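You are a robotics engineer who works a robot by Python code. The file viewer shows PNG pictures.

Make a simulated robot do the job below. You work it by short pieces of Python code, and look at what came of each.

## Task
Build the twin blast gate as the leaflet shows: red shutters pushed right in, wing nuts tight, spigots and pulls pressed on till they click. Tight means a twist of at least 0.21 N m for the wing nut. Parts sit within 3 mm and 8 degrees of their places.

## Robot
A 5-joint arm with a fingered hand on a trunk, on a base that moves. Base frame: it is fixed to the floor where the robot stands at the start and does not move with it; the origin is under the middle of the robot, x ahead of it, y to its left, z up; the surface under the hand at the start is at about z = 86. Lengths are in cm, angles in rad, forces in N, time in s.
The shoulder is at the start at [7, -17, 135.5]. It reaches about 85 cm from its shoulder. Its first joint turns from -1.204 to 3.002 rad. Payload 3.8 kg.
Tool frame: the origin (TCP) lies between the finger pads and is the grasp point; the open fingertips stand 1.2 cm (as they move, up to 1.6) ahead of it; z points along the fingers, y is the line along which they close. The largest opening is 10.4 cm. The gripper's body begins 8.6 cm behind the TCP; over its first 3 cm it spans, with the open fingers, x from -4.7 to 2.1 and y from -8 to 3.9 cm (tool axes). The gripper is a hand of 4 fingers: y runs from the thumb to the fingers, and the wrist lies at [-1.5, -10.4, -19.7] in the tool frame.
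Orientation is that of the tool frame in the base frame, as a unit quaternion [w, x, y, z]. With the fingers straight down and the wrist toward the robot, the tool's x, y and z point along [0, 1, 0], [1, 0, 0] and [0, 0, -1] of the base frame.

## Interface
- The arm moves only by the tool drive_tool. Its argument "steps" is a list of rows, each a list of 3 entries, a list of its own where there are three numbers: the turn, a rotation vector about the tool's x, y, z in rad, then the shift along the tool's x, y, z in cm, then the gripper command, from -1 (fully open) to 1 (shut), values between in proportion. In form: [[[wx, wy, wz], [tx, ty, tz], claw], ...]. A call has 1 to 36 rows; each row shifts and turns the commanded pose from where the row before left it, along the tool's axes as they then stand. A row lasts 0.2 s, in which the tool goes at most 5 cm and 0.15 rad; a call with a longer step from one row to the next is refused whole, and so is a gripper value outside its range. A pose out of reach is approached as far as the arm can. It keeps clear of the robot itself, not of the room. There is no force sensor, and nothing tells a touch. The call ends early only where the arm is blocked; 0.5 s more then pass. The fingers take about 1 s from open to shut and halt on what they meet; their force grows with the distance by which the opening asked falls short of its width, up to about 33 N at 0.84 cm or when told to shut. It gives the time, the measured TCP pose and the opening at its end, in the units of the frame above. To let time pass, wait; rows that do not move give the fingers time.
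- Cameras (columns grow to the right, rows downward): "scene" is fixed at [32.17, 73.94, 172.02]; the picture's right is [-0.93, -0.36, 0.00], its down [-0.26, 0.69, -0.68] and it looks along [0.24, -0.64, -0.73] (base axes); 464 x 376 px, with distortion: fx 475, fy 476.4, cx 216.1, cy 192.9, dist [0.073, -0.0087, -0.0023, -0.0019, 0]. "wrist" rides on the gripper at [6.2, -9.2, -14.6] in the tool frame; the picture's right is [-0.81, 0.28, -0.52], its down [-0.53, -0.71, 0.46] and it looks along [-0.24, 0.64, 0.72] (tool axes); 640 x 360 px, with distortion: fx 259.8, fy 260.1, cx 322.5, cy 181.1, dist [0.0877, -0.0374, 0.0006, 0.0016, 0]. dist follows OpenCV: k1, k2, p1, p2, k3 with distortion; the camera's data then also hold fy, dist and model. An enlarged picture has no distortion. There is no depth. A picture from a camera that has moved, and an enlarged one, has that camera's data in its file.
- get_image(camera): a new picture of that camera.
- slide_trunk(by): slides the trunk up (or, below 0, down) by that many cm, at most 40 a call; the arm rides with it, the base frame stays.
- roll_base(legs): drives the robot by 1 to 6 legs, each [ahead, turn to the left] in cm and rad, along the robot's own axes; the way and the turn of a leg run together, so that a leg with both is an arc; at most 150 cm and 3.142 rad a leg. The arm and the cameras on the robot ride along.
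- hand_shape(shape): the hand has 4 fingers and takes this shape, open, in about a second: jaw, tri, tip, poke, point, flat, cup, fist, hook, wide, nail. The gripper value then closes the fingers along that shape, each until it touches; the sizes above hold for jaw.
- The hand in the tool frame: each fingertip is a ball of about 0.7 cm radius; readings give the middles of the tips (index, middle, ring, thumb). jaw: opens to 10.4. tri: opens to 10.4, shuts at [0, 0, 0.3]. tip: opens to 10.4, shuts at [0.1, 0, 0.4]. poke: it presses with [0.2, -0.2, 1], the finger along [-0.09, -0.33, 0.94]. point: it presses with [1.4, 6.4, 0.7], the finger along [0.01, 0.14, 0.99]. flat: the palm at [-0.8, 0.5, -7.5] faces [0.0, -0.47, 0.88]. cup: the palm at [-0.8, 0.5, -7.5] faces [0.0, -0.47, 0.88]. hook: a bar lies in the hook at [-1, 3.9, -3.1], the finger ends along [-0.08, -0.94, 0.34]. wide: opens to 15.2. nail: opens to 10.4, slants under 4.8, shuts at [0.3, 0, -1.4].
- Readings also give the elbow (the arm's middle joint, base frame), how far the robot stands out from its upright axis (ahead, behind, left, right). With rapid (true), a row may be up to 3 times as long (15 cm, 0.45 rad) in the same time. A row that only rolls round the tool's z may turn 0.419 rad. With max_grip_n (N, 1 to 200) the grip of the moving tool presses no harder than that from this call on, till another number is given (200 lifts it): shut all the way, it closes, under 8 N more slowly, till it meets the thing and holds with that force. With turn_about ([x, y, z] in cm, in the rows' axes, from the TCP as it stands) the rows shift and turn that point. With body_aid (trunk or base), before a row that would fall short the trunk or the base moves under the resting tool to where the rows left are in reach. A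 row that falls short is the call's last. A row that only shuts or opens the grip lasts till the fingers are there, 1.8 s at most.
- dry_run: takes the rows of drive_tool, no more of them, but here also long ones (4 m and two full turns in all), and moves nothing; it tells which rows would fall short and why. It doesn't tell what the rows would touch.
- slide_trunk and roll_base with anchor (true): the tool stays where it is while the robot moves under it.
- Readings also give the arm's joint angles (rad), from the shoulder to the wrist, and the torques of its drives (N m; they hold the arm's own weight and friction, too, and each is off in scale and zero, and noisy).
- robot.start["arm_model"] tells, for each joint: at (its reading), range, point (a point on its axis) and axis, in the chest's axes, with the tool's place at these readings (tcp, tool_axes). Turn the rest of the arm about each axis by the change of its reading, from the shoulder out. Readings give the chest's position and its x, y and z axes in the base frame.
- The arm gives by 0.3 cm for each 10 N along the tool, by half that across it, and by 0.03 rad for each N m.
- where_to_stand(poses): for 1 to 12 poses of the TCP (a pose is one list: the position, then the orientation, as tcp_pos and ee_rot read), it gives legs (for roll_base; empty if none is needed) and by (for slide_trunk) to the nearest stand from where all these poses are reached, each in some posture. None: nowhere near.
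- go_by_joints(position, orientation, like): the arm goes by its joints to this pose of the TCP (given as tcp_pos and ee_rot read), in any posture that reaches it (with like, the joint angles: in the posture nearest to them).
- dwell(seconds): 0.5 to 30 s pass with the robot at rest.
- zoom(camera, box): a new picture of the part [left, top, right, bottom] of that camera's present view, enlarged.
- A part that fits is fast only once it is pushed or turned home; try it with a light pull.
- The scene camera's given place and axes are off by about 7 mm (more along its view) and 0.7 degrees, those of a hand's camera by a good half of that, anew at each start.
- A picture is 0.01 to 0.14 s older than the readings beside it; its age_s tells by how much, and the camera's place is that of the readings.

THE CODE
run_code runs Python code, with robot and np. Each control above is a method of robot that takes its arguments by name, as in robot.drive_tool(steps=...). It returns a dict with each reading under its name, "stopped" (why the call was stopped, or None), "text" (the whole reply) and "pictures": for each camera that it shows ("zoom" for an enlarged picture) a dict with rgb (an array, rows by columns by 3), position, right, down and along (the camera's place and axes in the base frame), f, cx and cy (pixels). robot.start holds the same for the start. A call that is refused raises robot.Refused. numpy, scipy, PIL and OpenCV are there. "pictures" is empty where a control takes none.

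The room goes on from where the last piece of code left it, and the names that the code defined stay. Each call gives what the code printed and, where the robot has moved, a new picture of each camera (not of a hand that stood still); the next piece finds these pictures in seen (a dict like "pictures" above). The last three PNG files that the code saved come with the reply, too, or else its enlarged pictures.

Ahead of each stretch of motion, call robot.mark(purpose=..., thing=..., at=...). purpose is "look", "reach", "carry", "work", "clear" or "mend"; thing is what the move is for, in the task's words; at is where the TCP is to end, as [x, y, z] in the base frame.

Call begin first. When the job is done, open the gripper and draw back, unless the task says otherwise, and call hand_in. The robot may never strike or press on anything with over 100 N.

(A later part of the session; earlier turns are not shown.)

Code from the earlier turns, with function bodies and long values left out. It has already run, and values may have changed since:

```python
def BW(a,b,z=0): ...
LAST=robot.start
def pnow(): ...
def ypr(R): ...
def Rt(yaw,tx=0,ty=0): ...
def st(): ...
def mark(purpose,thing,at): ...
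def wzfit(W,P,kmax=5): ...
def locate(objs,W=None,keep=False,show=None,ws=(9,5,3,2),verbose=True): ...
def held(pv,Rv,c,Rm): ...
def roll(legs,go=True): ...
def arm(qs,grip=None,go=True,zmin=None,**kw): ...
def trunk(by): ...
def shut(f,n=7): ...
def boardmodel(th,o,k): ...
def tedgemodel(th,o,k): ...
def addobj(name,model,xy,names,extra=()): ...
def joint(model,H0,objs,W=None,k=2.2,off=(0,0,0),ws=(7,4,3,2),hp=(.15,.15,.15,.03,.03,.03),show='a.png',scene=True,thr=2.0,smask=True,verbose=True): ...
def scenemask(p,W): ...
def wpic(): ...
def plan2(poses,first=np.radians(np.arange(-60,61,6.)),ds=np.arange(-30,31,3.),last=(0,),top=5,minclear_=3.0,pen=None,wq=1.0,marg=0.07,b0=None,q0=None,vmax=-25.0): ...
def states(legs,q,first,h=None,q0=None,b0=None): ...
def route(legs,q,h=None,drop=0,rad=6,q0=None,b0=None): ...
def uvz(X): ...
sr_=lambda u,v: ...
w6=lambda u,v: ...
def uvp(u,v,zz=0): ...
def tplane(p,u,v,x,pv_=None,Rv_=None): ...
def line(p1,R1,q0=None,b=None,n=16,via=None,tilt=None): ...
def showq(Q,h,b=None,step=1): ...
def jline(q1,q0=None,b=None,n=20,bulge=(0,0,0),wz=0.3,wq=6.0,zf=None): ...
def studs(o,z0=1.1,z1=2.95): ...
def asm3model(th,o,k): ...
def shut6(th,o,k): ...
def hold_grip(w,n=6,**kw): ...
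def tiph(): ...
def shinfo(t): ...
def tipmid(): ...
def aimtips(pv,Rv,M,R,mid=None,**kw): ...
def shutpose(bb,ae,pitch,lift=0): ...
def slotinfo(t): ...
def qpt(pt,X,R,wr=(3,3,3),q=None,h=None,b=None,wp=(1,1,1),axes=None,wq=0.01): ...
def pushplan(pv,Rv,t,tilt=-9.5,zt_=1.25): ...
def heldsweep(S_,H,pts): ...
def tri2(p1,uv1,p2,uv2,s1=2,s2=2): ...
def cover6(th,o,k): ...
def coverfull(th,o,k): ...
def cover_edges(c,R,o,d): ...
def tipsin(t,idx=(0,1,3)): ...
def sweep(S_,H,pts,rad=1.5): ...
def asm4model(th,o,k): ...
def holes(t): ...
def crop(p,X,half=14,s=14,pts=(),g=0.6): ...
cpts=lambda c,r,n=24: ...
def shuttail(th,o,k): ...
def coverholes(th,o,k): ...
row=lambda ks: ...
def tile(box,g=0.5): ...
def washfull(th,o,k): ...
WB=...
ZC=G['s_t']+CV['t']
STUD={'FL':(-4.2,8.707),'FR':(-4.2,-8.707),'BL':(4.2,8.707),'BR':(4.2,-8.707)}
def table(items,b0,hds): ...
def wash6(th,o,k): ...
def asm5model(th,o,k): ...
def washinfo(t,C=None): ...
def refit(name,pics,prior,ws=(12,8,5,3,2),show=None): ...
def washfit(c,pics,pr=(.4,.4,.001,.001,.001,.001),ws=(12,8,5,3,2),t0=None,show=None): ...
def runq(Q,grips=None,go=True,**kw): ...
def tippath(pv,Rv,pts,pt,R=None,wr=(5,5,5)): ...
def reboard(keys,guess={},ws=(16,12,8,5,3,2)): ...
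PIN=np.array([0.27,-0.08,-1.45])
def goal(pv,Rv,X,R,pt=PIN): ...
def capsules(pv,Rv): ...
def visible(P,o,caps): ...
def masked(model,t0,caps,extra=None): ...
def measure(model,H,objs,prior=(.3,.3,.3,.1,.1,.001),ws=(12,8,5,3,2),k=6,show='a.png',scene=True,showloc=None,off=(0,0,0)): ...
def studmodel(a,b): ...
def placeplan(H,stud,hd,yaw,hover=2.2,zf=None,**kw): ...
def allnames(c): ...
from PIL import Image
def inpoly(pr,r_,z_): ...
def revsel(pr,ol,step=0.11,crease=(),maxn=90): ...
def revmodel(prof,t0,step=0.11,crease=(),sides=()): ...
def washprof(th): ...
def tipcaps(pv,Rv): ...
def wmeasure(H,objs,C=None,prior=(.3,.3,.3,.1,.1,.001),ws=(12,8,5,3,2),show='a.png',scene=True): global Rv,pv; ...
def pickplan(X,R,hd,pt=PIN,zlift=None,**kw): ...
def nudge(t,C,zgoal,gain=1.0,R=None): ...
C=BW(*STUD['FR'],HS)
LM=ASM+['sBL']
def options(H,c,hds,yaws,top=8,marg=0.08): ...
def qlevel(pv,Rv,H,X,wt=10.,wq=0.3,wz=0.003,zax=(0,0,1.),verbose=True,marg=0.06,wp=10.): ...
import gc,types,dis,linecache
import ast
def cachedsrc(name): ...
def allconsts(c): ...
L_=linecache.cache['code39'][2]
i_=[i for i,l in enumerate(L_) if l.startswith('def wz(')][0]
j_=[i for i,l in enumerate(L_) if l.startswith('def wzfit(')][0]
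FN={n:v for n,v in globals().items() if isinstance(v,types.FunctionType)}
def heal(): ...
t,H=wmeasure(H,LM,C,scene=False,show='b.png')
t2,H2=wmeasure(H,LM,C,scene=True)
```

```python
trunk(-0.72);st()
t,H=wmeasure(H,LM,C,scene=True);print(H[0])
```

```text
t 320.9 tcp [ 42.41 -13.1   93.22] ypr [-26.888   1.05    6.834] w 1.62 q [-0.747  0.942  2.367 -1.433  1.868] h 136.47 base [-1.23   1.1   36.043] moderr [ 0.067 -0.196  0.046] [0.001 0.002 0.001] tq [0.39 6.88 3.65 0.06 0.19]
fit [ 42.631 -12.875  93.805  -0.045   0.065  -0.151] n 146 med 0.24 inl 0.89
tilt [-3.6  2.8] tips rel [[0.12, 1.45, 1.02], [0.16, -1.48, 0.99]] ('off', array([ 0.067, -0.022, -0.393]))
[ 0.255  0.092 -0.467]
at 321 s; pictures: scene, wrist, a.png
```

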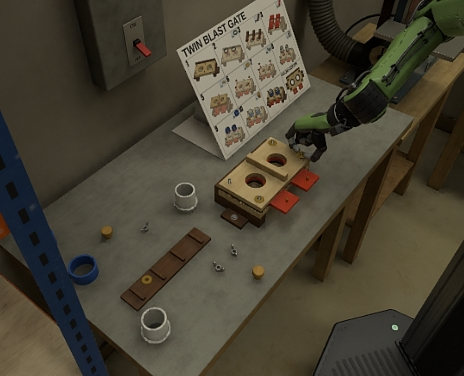

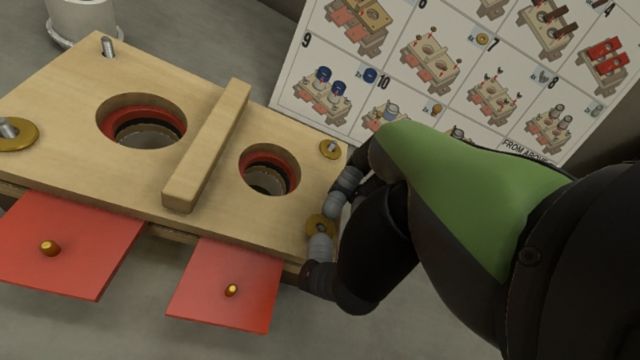

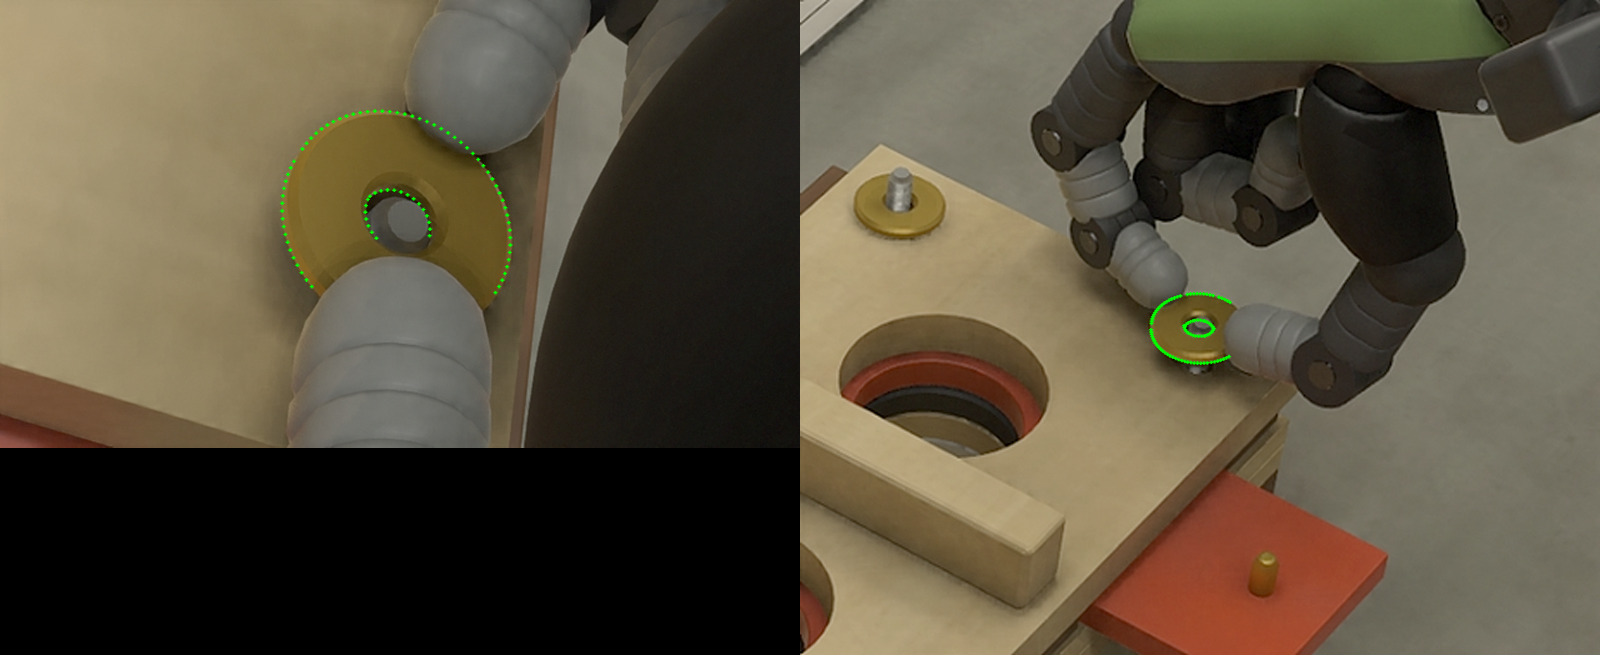

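```python
trunk(-0.78);st()
t,H=wmeasure(H,LM,C,scene=True);print(H[0])
if t[2]-C[2]<-0.95:
    mark('clear','washer',pnow()+[0,0,4]);hold_grip(3.3,4);st();print(np.array(LAST['fingertips']).round(2))
reboard(['w4'])
Rw=Rt(-17.5,-0.5)
for hd in (74,76,78): Q,h,legs,p=pickplan(WB['w4']+[0,0,3.3],Rw,hd,zlift=4,zf=lambda s:s**2)
```

```text
t 321.6 tcp [ 42.27 -12.89  92.52] ypr [-26.897   0.893   6.871] w 1.62 q [-0.747  0.944  2.372 -1.436  1.869] h 135.76 base [-1.23   1.14  36.038] moderr [-0.054 -0.114 -0.085] [-0.001  0.    -0.001] tq [0.06 7.11 3.69 0.14 0.21]
fit [ 42.615 -12.809  93.091  -0.041   0.17   -0.15 ] n 142 med 0.51 inl 0.75
tilt [-5.3  8.6] tips rel [[0.18, 1.4, 1.07], [0.2, -1.52, 0.75]] ('off', array([ 0.032,  0.037, -1.108]))
[ 0.276  0.046 -0.551]
t 324.1 tcp [ 42.29 -12.92  92.41] ypr [-26.9     0.833   6.969] w 3.34 q [-0.75   0.951  2.368 -1.431  1.876] h 135.77 base [-1.24   1.16  36.043] moderr [-0.151 -0.038 -0.17 ] [ 0.001  0.001 -0.001] tq [-0.38  7.67  3.58  0.06  0.28]
[[ 0.2   2.41 -1.27]
 [-0.95 -0.27 -4.74]
 [-2.49 -0.75 -5.5 ]
 [ 0.21 -2.34 -1.51]]
fit [61.813 23.066 85.881  1.255 11.48   2.481  0.742] n 311 med 0.09 inl 1.0
board moved [ 0.01 -0.01] 0.05
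w4 [48.28 20.85] [ 0.02  0.01 -0.  ]
roll first q [ 0.19  0.67  1.25 -1.42  1.47] h 137.7 (now 135.8) [1.4 4.6] (np.float64(8.976237423547012), 'upright') {'table': 5.2, 'wall': 32.6, 'leaflet': 19.1, 'asm': 2.2, 'pull2': 6.3} zend 90.6
arm first q [ 0.19  0.67  1.25 -1.42  1.47] h 137.7 (now 135.8) [1.4 4.6] (np.float64(-2.7990239245404513), 'leaflet') {'table': 5.2, 'wall': 16.4, 'leaflet': -5.2, 'asm': -2.7, 'spigB': -0.3} zend 90.6
roll first q [ 0.17  0.66  1.16 -1.33  1.51] h 140.6 (now 135.8) [1.2 4.6] (np.float64(8.976512622876534), 'upright') {'table': 2.2, 'wall': 32.6, 'leaflet': 19.1, 'asm': 2.2, 'pull2': 5.5} zend 87.6
arm first q [ 0.17  0.66  1.16 -1.33  1.51] h 140.6 (now 135.8) [1.2 4.6] (np.float64(-2.9847680705892796), 'leaflet') {'table': 2.2, 'wall': 16.4, 'leaflet': -6.6, 'asm': -4.0, 'spigB': -3.2} zend 87.6
roll first q [ 0.16  0.66  1.06 -1.25  1.55] h 143.2 (now 135.8) [1.1 4.7] (np.float64(8.976438121525383), 'upright') {'table': -0.3, 'wall': 32.6, 'leaflet': 19.1, 'asm': 2.2, 'pull2': 5.4} zend 85.1
arm first q [ 0.16  0.66  1.06 -1.25  1.55] h 143.2 (now 135.8) [1.1 4.7] (np.float64(-3.0166279256661044), 'leaflet') {'table': -0.3, 'wall': 16.4, 'leaflet': -7.8, 'asm': -5.6, 'spigB': -5.8} zend 85.1
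at 324 s; pictures: scene, wrist, a.png, c.png
```

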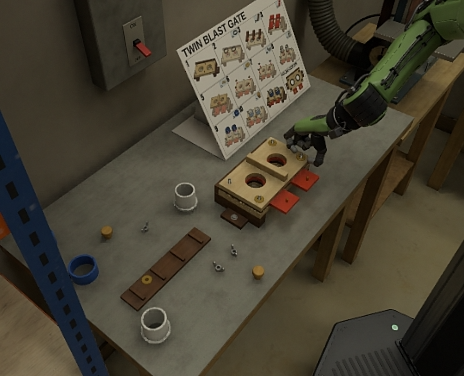

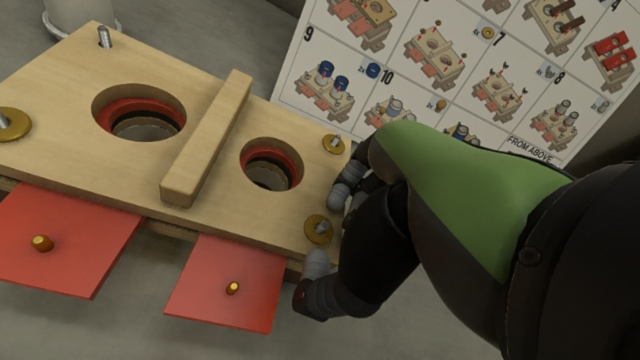

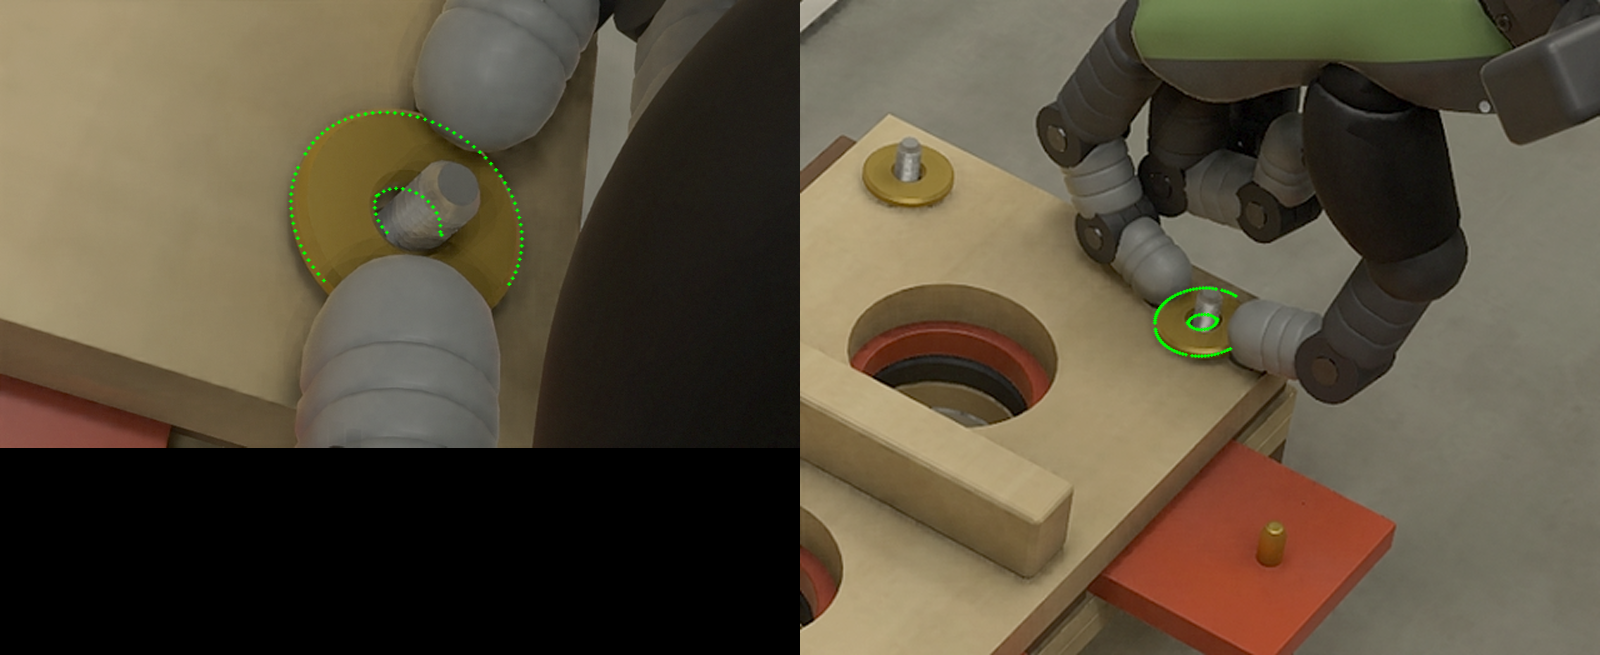

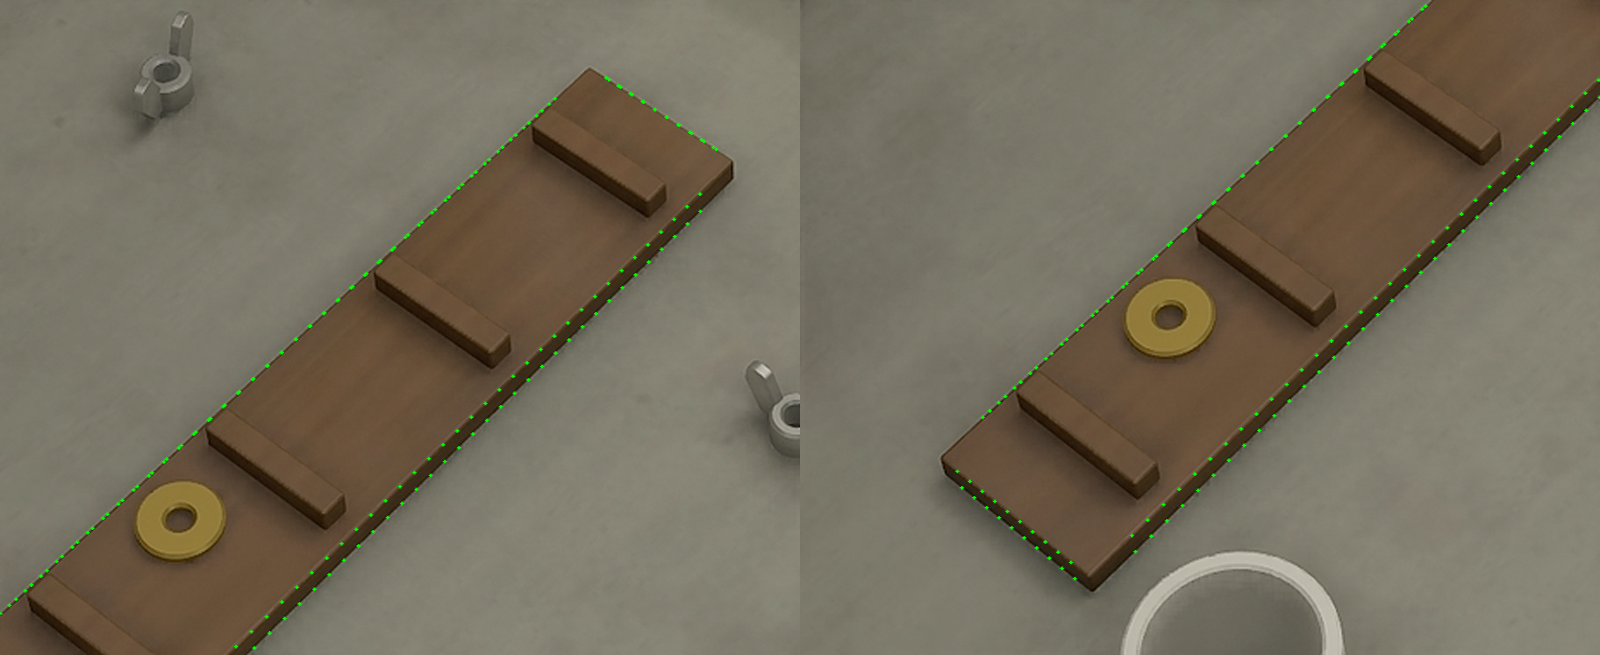

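```python
z1=robot.zoom(camera='wrist',box=[460,25,580,135])['pictures']['zoom']['rgb'];z2=robot.zoom(camera='wrist',box=[400,0,520,100])['pictures']['zoom']['rgb']
print(z1.shape,z2.shape)
Image.fromarray(np.clip(z1*1.5,0,255).astype('uint8')).resize((z1.shape[1]*2,z1.shape[0]*2),Image.BICUBIC).save('a.png')
Z=robot.zoom(camera='scene',box=[170,0,330,130])['pictures']['zoom']['rgb'];Image.fromarray(np.clip(Z*1.3,0,255).astype('uint8')).resize((1392,1128),Image.BICUBIC).save('b.png')
```

```text
(358, 640, 3) (358, 640, 3)
at 324 s; pictures: a.png, b.png
```

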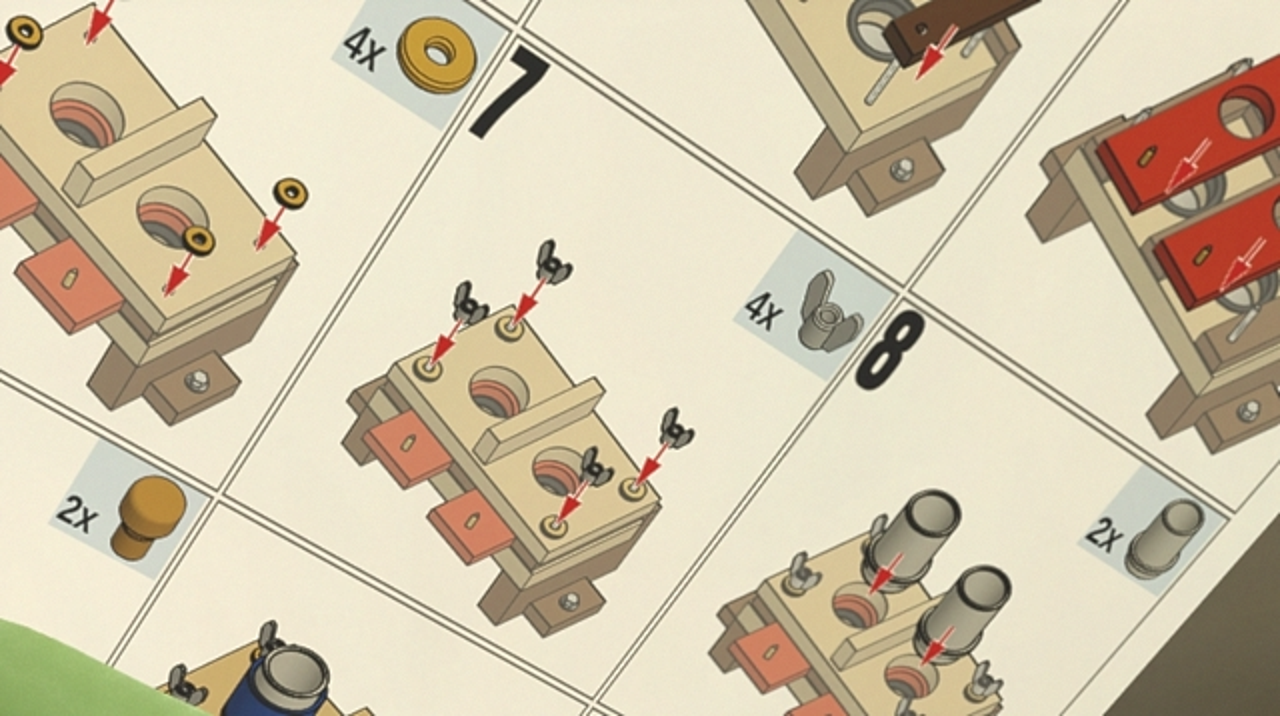

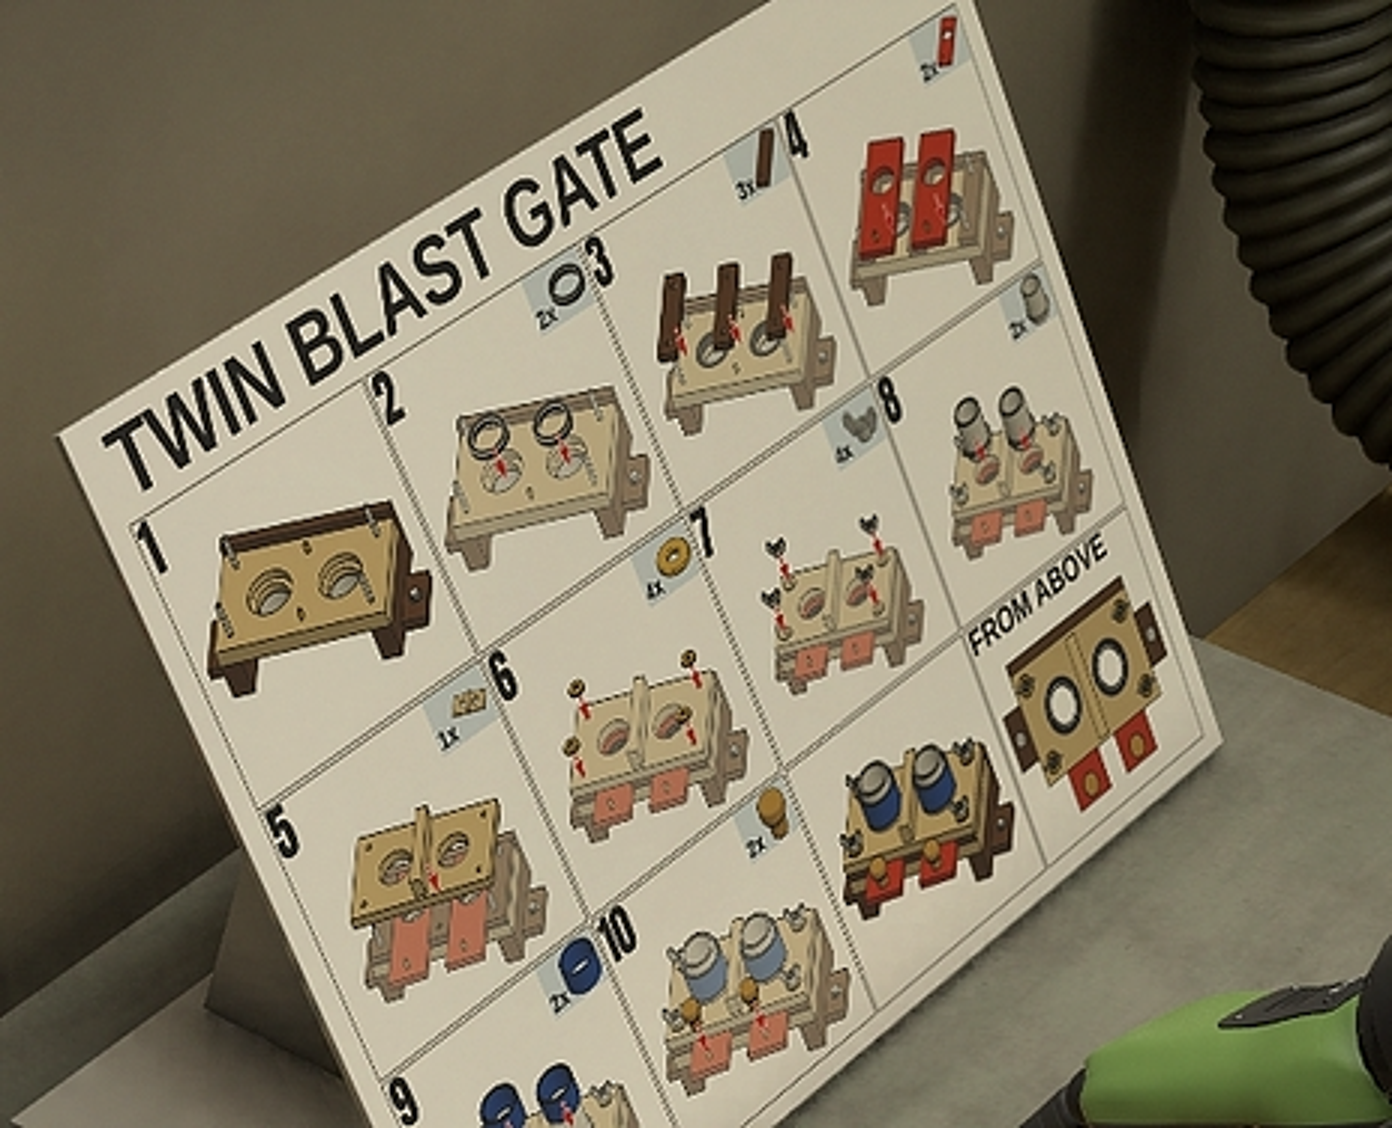

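```python
S0=robot.start['pictures']
Image.fromarray(np.clip(S0['scene']['rgb']*1.5,0,255).astype('uint8')).resize((1624,1316),Image.LANCZOS).save('a.png')
Image.fromarray(np.clip(S0['wrist']['rgb']*1.5,0,255).astype('uint8')).resize((1600,900),Image.LANCZOS).save('b.png')
print(robot.start['text'][:3000])
```

```text
time_s: 0.0
tcp_pos: [49.96, -32.36, 102.93]
ee_rot: [-0.001, 0.707, 0.707, 0.0]
grip_width: 10.36
shape: jaw
fingertips: [[0.54, 5.77, 0.33], [-1.07, 5.93, 0.39], [-2.84, 5.89, 0.03], [-0.07, -5.92, 0.22]]
joint angles: [-0.925, 2.396, 0.0, 2.002, 0.0, -0.431, 2.396]
joint torques: [12.4, 5.65, -0.76, -1.41, -0.07, -0.44, 0.26]
elbow: [28.85, -39.88, 148.2]
trunk travel left (down, up): [-80.8, 13.2]
robot x, y, heading: [0.06, 0.28, 0.001]
stands out: [57.7, 27.2, 30.9, 47.5]
chest position: [-0.04, -0.09, 135.53]
chest axes: [[1.0, 0.0, -0.0001], [0.0, 1.0, 0.0002], [0.0001, -0.0002, 1.0]]
at 324 s; pictures: a.png, b.png
```

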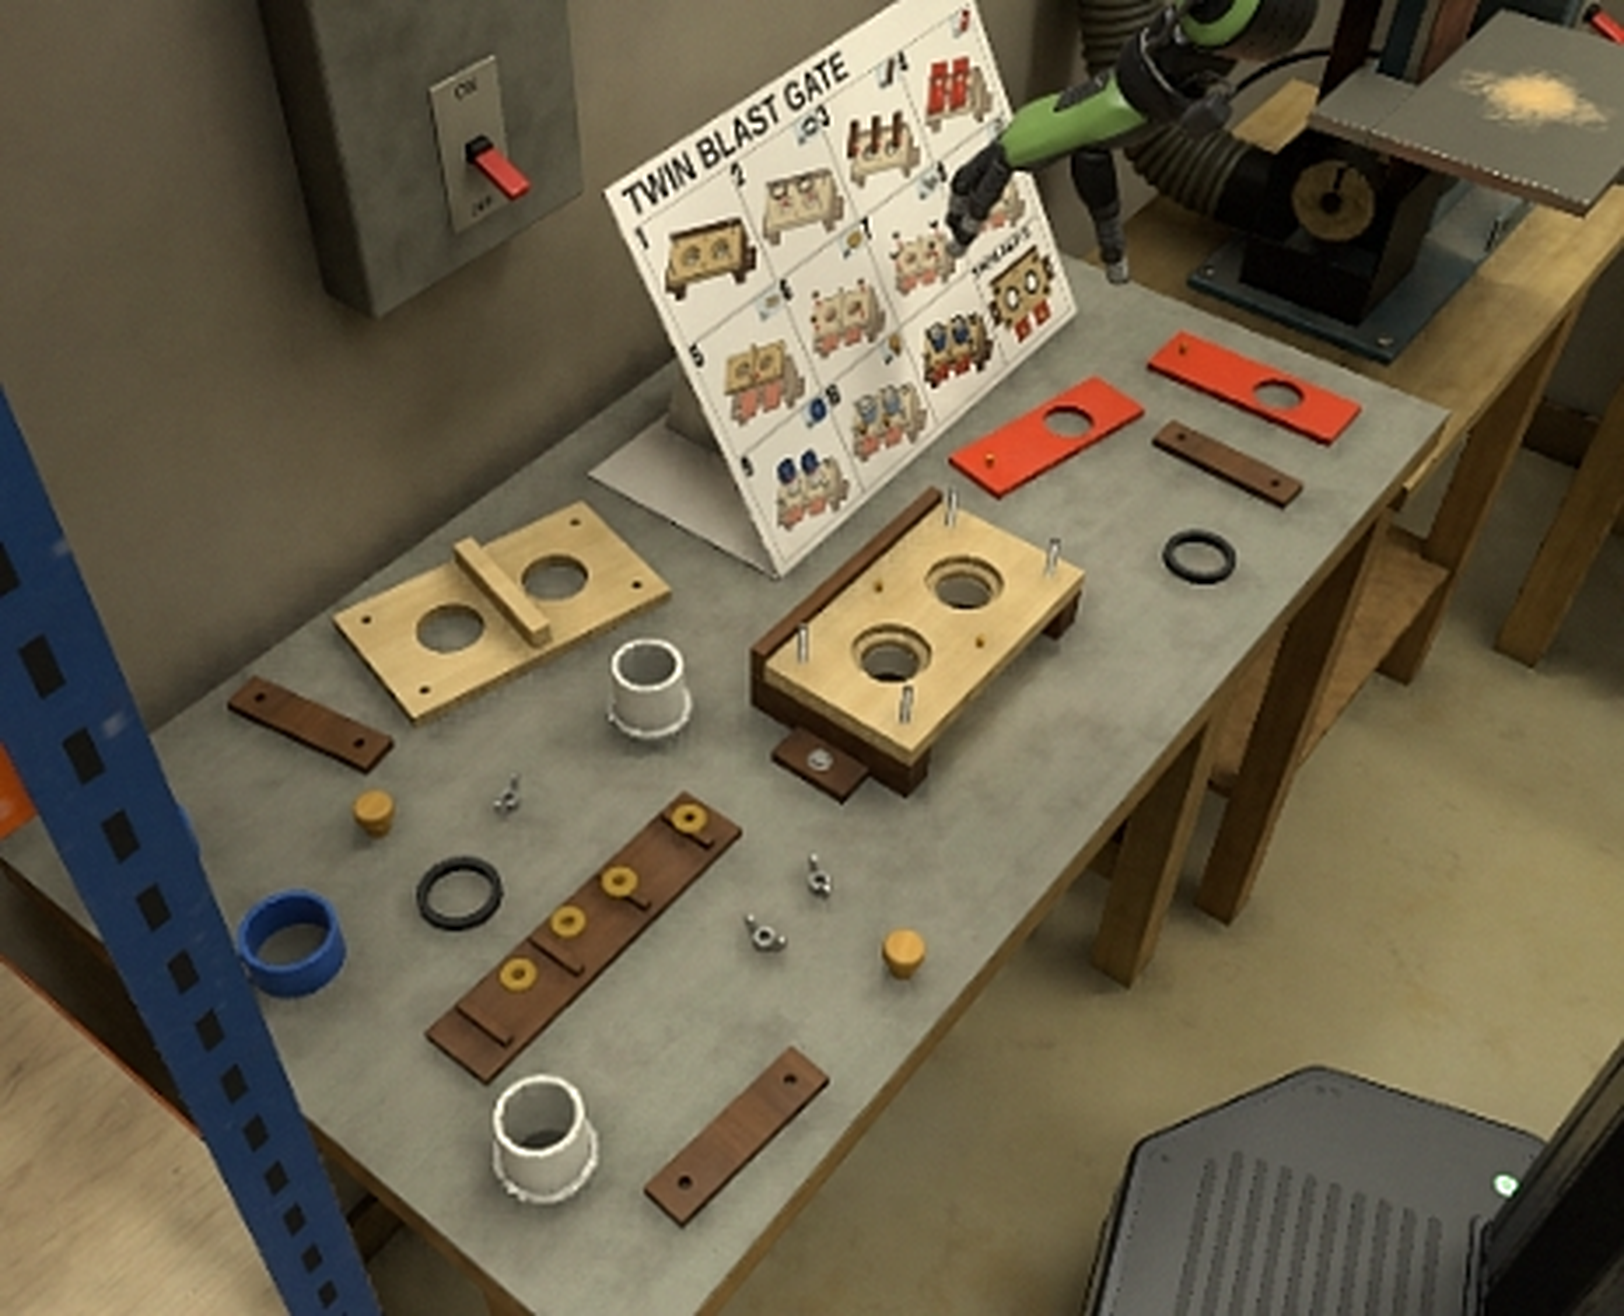

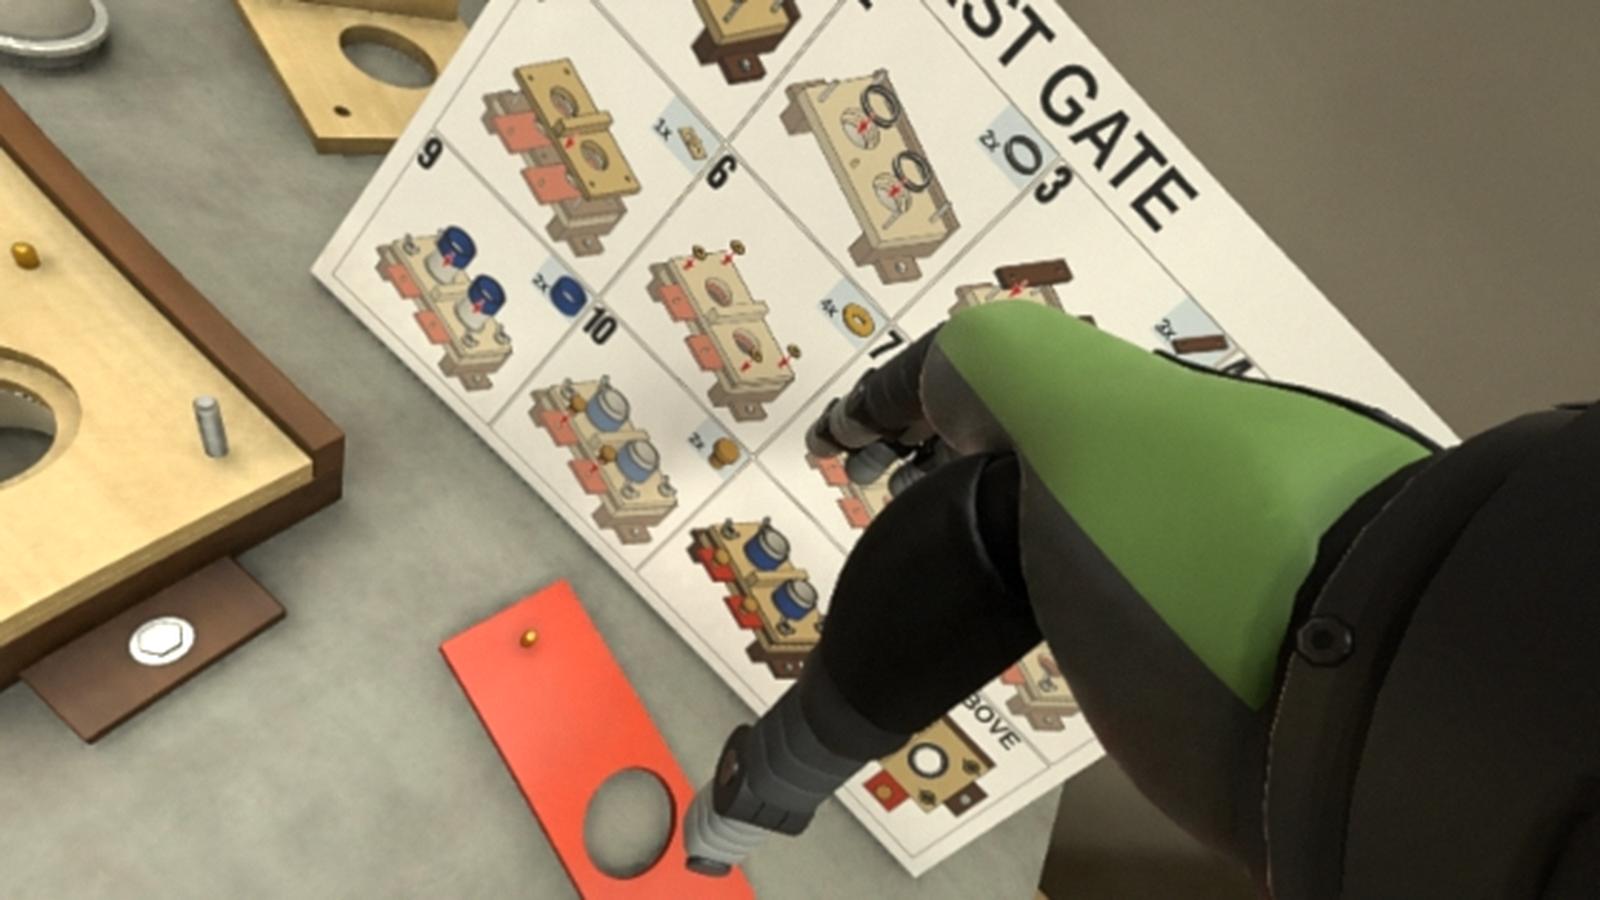

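```python
Q,h,legs,p=pickplan(WB['w4']+[0,0,3.3],Rw,75.5,zlift=4.4,zf=lambda s:s**2)
trunk(4.4)
mark('reach','washer',WB['w4']+[0,0,0.92]-Rw@PIN)
roll(legs)
Wmid=wpic();Image.fromarray(np.clip(Wmid['rgb']*1.5,0,255).astype('uint8')).resize((1600,900),Image.LANCZOS).save('a.png')
arm(Q);st()
pv,Rv=locate(['board','w4'],show='b.png');print(pv+Rv@PIN-WB['w4'],ypr(Rv))
```

```text
roll first q [ 0.18  0.66  1.18 -1.35  1.5 ] h 139.9 (now 135.8) [1.3 4.6] (np.float64(8.976746232815039), 'upright') {'table': 3.3, 'wall': 32.6, 'leaflet': 19.3, 'asm': 2.6, 'pull2': 6.1} zend 88.7
arm first q [ 0.18  0.66  1.18 -1.35  1.5 ] h 139.9 (now 135.8) [1.3 4.6] (np.float64(-2.932136106493976), 'leaflet') {'table': 3.3, 'wall': 16.4, 'leaflet': -6.1, 'asm': -3.2, 'spigB': -2.1} zend 88.7
t 329.9 tcp [64.26 27.67 88.65] ypr [-17.406  -0.573   0.006] w 3.34 q [ 0.171  0.665  1.189 -1.354  1.508] h 140.09 base [-1.1    1.11  75.623] moderr [-0.114 -0.086  0.025] [-0.002  0.    -0.001] tq [ 7.83 11.87  4.29  0.07  0.28]
vis [64.405 27.717 88.614] [-17.403  -0.435   0.059] adj [-1.062  0.166 -0.083  0.076  0.014  0.119] n [('board', 136), ('w4', 56)] med 0.13 inl 0.94
[0.052 0.025 3.441] [-17.403  -0.435   0.059]
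at 330 s; pictures: scene, wrist, a.png, b.png
```

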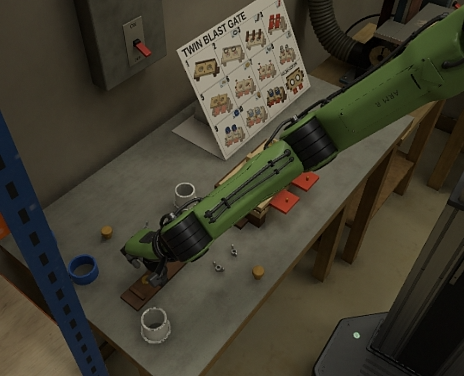

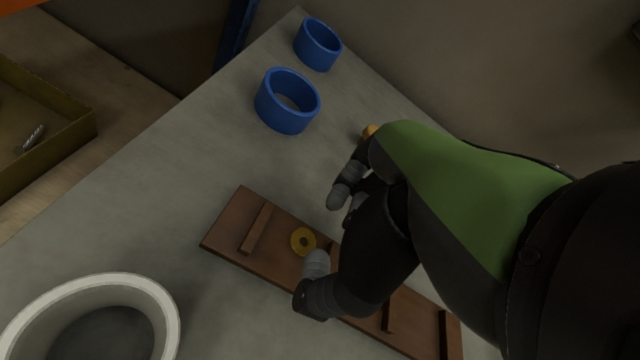

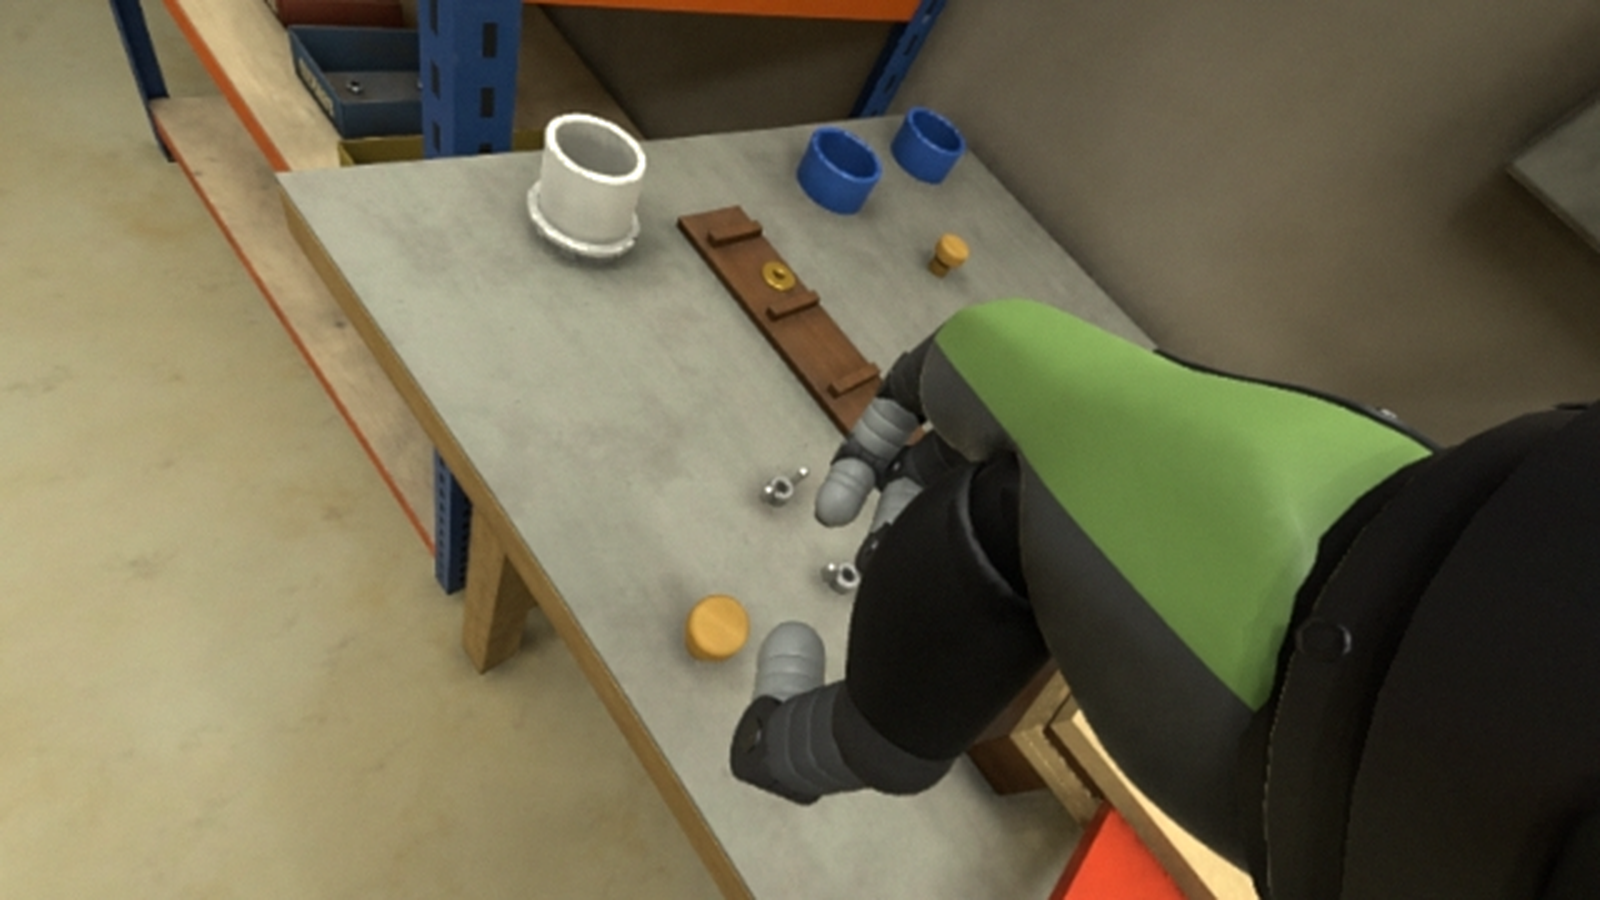

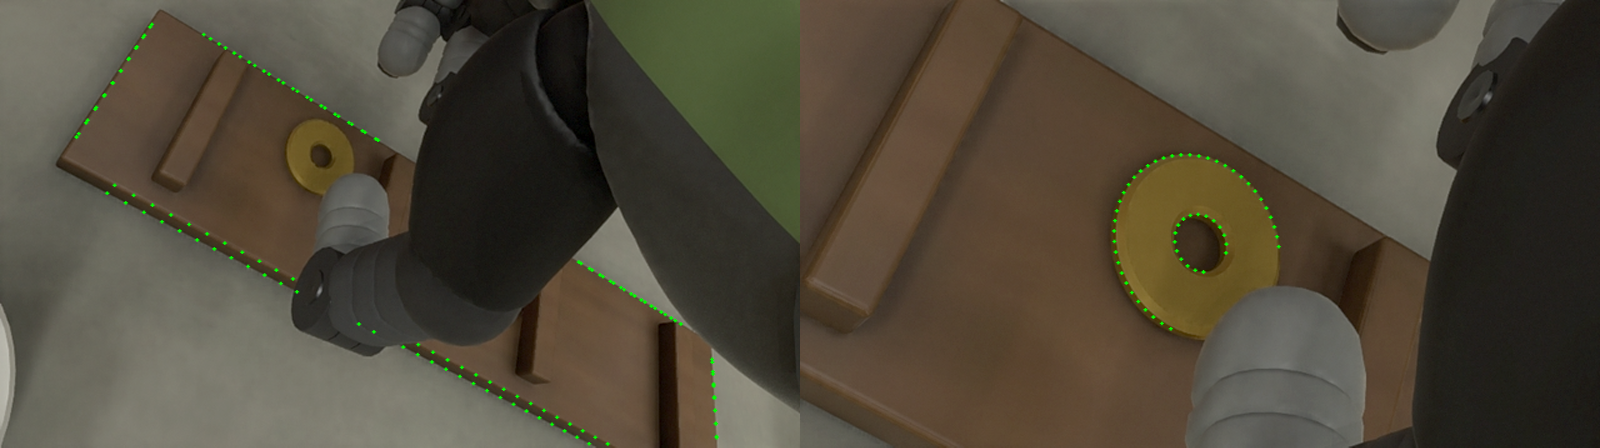

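```python
trunk(-(3.441-1.0));st()
pv,Rv=locate(['board','w4'],show='b.png');print(pv+Rv@PIN-WB['w4'],ypr(Rv))
ft=np.array(LAST['fingertips']);print(ft,(ft[[0,3]]@Rv.T+pv-WB['w4']).round(2))
```

```text
t 330.8 tcp [64.34 27.75 86.25] ypr [-17.246  -0.641   0.097] w 3.34 q [ 0.169  0.667  1.19  -1.354  1.508] h 137.71 base [-1.26   1.14  75.623] moderr [ 0.051  0.07  -0.027] [0.001 0.001 0.001] tq [ 7.84 11.02  3.62  0.16  0.28]
vis [64.441 27.727 86.234] [-17.385  -0.596   0.11 ] adj [-0.401  0.093 -0.41   0.185  0.068 -0.027] n [('board', 100), ('w4', 52)] med 0.25 inl 0.94
[0.083 0.034 1.061] [-17.385  -0.596   0.11 ]
[[ 0.2   2.41 -1.27]
 [-0.85 -0.35 -4.77]
 [-2.49 -0.75 -5.5 ]
 [ 0.21 -2.34 -1.51]] [[ 2.44 -0.78  0.91]
 [-2.09  0.65  1.1 ]]
at 331 s; pictures: scene, wrist, b.png
```

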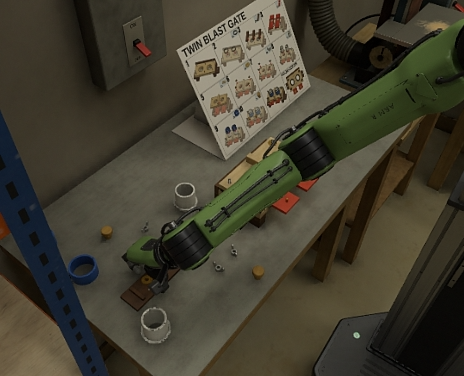

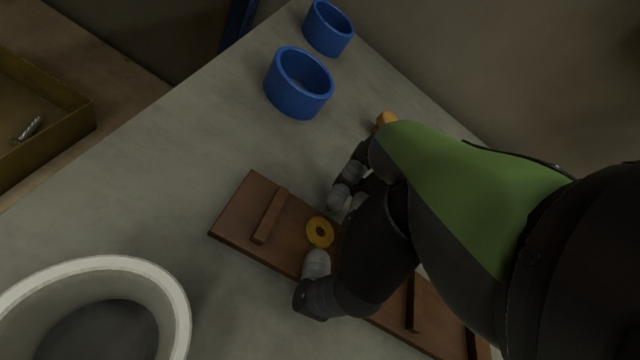

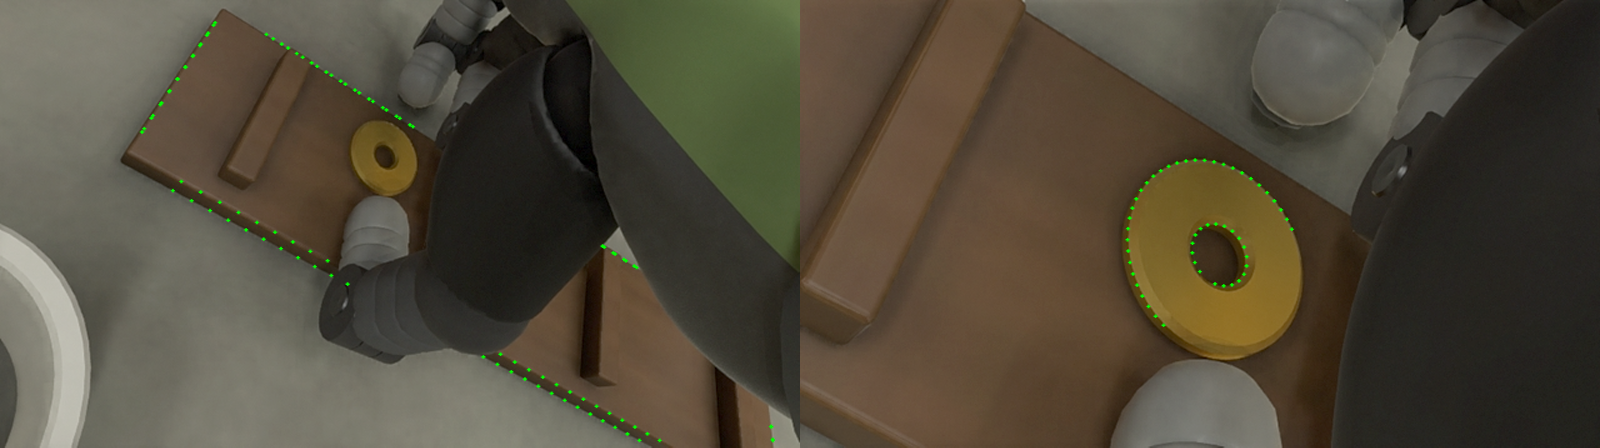

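```python
trunk(-0.1)
pv,Rv=locate(['board','w4'],verbose=False);print(pv+Rv@PIN-WB['w4'],ypr(Rv))
shut(5,7);st()
t,H=wmeasure(held(pv,Rv,WB['w4']+[0,0,0.05],np.eye(3)),['board'],WB['w4'],scene=False);print(np.array(LAST['fingertips']).round(2),H[0])
```

```text
[ 0.039 -0.002  0.96 ] [-17.345  -0.48    0.154]
t 333.8 tcp [64.36 27.68 86.07] ypr [-17.246  -0.641   0.097] w 1.83 q [ 0.168  0.667  1.189 -1.351  1.508] h 137.71 base [-1.23   1.14  75.623] moderr [ 0.027  0.022 -0.154] [0.    0.001 0.   ] tq [ 8.23 11.44  3.89  0.07  0.25]
fit [64.69  27.828 86.522  0.021  0.013  0.002] n 55 med 0.24 inl 0.85
tilt [0.9 1.1] tips rel [[0.0, 1.46, 1.14], [0.11, -1.75, 1.23]] ('off', array([ 0.372, -0.034, -0.101]))
[[ 0.3   1.71 -1.46]
 [-0.88 -0.33 -5.34]
 [-2.5  -0.71 -6.16]
 [ 0.19 -1.5  -1.64]] [ 0.319  0.22  -0.365]
at 334 s; pictures: scene, wrist, a.png
```

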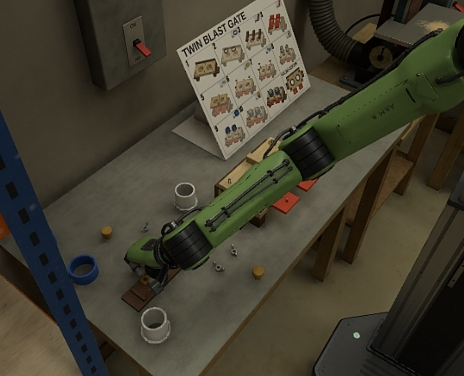

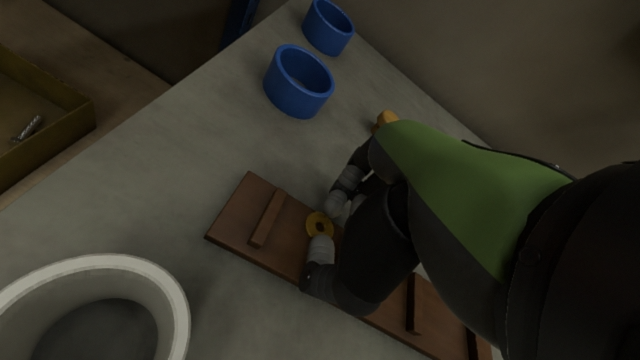

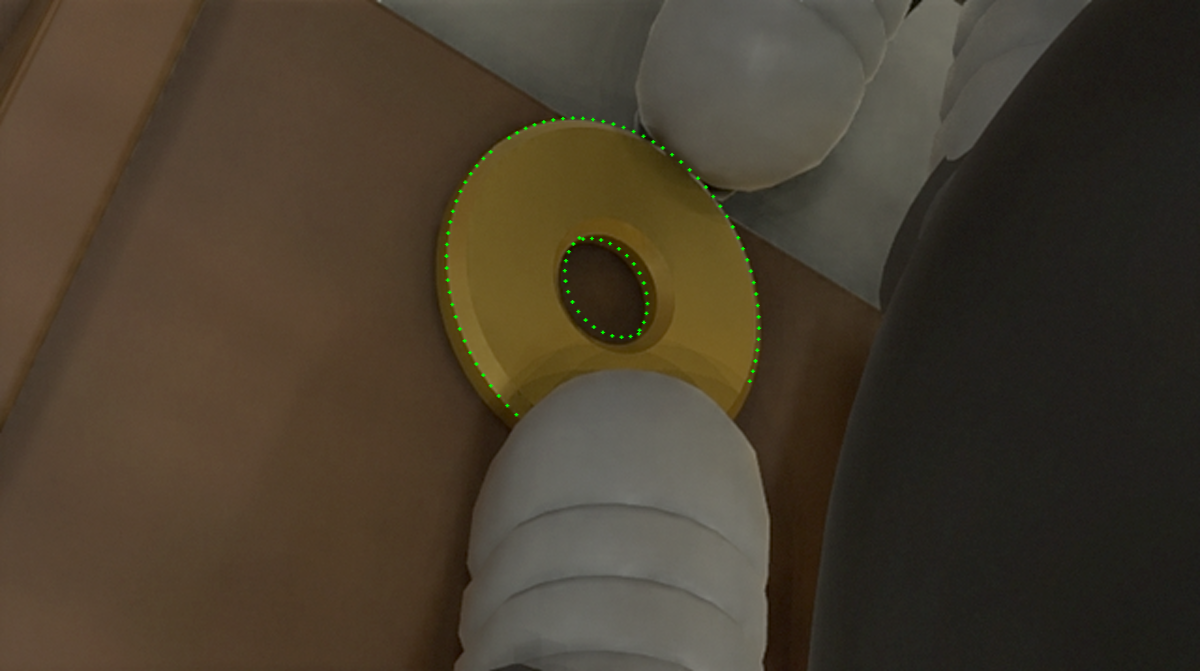

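```python
mark('carry','washer',BW(*STUD['BL'],ZC-0.3))
trunk(0.8);st()
t,H=wmeasure((np.array([0.3,0.05,-0.65]),H[1]),['board'],WB['w4'],scene=False);print(np.array(LAST['fingertips']).round(2),H[0])
for s_,hd_,yw in [('BL',44,-17.5),('BL',46,-17.5),('BL',48,-17.5),('BL',50,-30),('BL',43,20),('BL',43,40)]:
    try: print(s_,hd_,yw,end=' ');Q,h,legs,p=placeplan(H,s_,hd_,yw)
    except Exception as e: print(repr(e))
```

```text
t 334.7 tcp [64.36 27.81 86.87] ypr [-17.407  -0.641   0.098] w 1.84 q [ 0.166  0.668  1.199 -1.361  1.51 ] h 138.2 base [-1.05   1.22  75.623] moderr [-0.057  0.053 -0.033] [ 0.001  0.002 -0.001] tq [ 8.69 11.74  3.85  0.15  0.19]
fit [64.557 28.032 87.672  0.071  0.034 -0.003] n 59 med 0.33 inl 0.78
tilt [3.3 3.1] tips rel [[0.14, 1.74, 0.82], [0.24, -1.47, 0.79]] ('off', array([0.183, 0.119, 1.049]))
[[ 0.3   1.71 -1.46]
 [-0.88 -0.34 -5.68]
 [-2.51 -0.49 -6.36]
 [ 0.19 -1.5  -1.64]] [ 0.479 -0.082 -0.769]
BL 44 -17.5 q [-0.04  0.67  2.16 -1.85  1.18] h 132.1 lift -6.1 [2.1 7. ] (np.float64(9.087222959092436), 'upright') {'table': -4.0, 'wall': 34.9, 'leaflet': 13.4, 'asm': 1.4}
BL 46 -17.5 q [-0.13  0.7   2.11 -1.75  1.26] h 135.0 lift -3.2 [1.7 5.9] (np.float64(9.186480555975749), 'upright') {'table': -1.2, 'wall': 34.9, 'leaflet': 13.4, 'asm': 1.4}
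BL 48 -17.5 q [-0.2   0.72  2.06 -1.68  1.34] h 137.5 lift -0.7 [1.5 5.2] (np.float64(9.274434059609398), 'upright') {'table': 1.2, 'wall': 34.9, 'leaflet': 13.4, 'asm': 1.4}
BL 50 -30 q [-0.14  0.72  2.05 -1.87  1.5 ] h 136.3 lift -1.9 [1.6 5.7] (np.float64(9.208663822843612), 'upright') {'table': 0.1, 'wall': 34.9, 'leaflet': 13.4, 'asm': 1.4}
BL 43 20 IndexError('list index out of range')
BL 43 40 q [-0.88  1.82  2.07 -0.58  1.82] h 133.7 lift -4.5 [0.6 4.9] (np.float64(9.960742838301869), 'upright') {'table': -2.7, 'wall': 34.9, 'leaflet': 13.4, 'asm': 1.4}
at 335 s; pictures: scene, wrist, a.png
```

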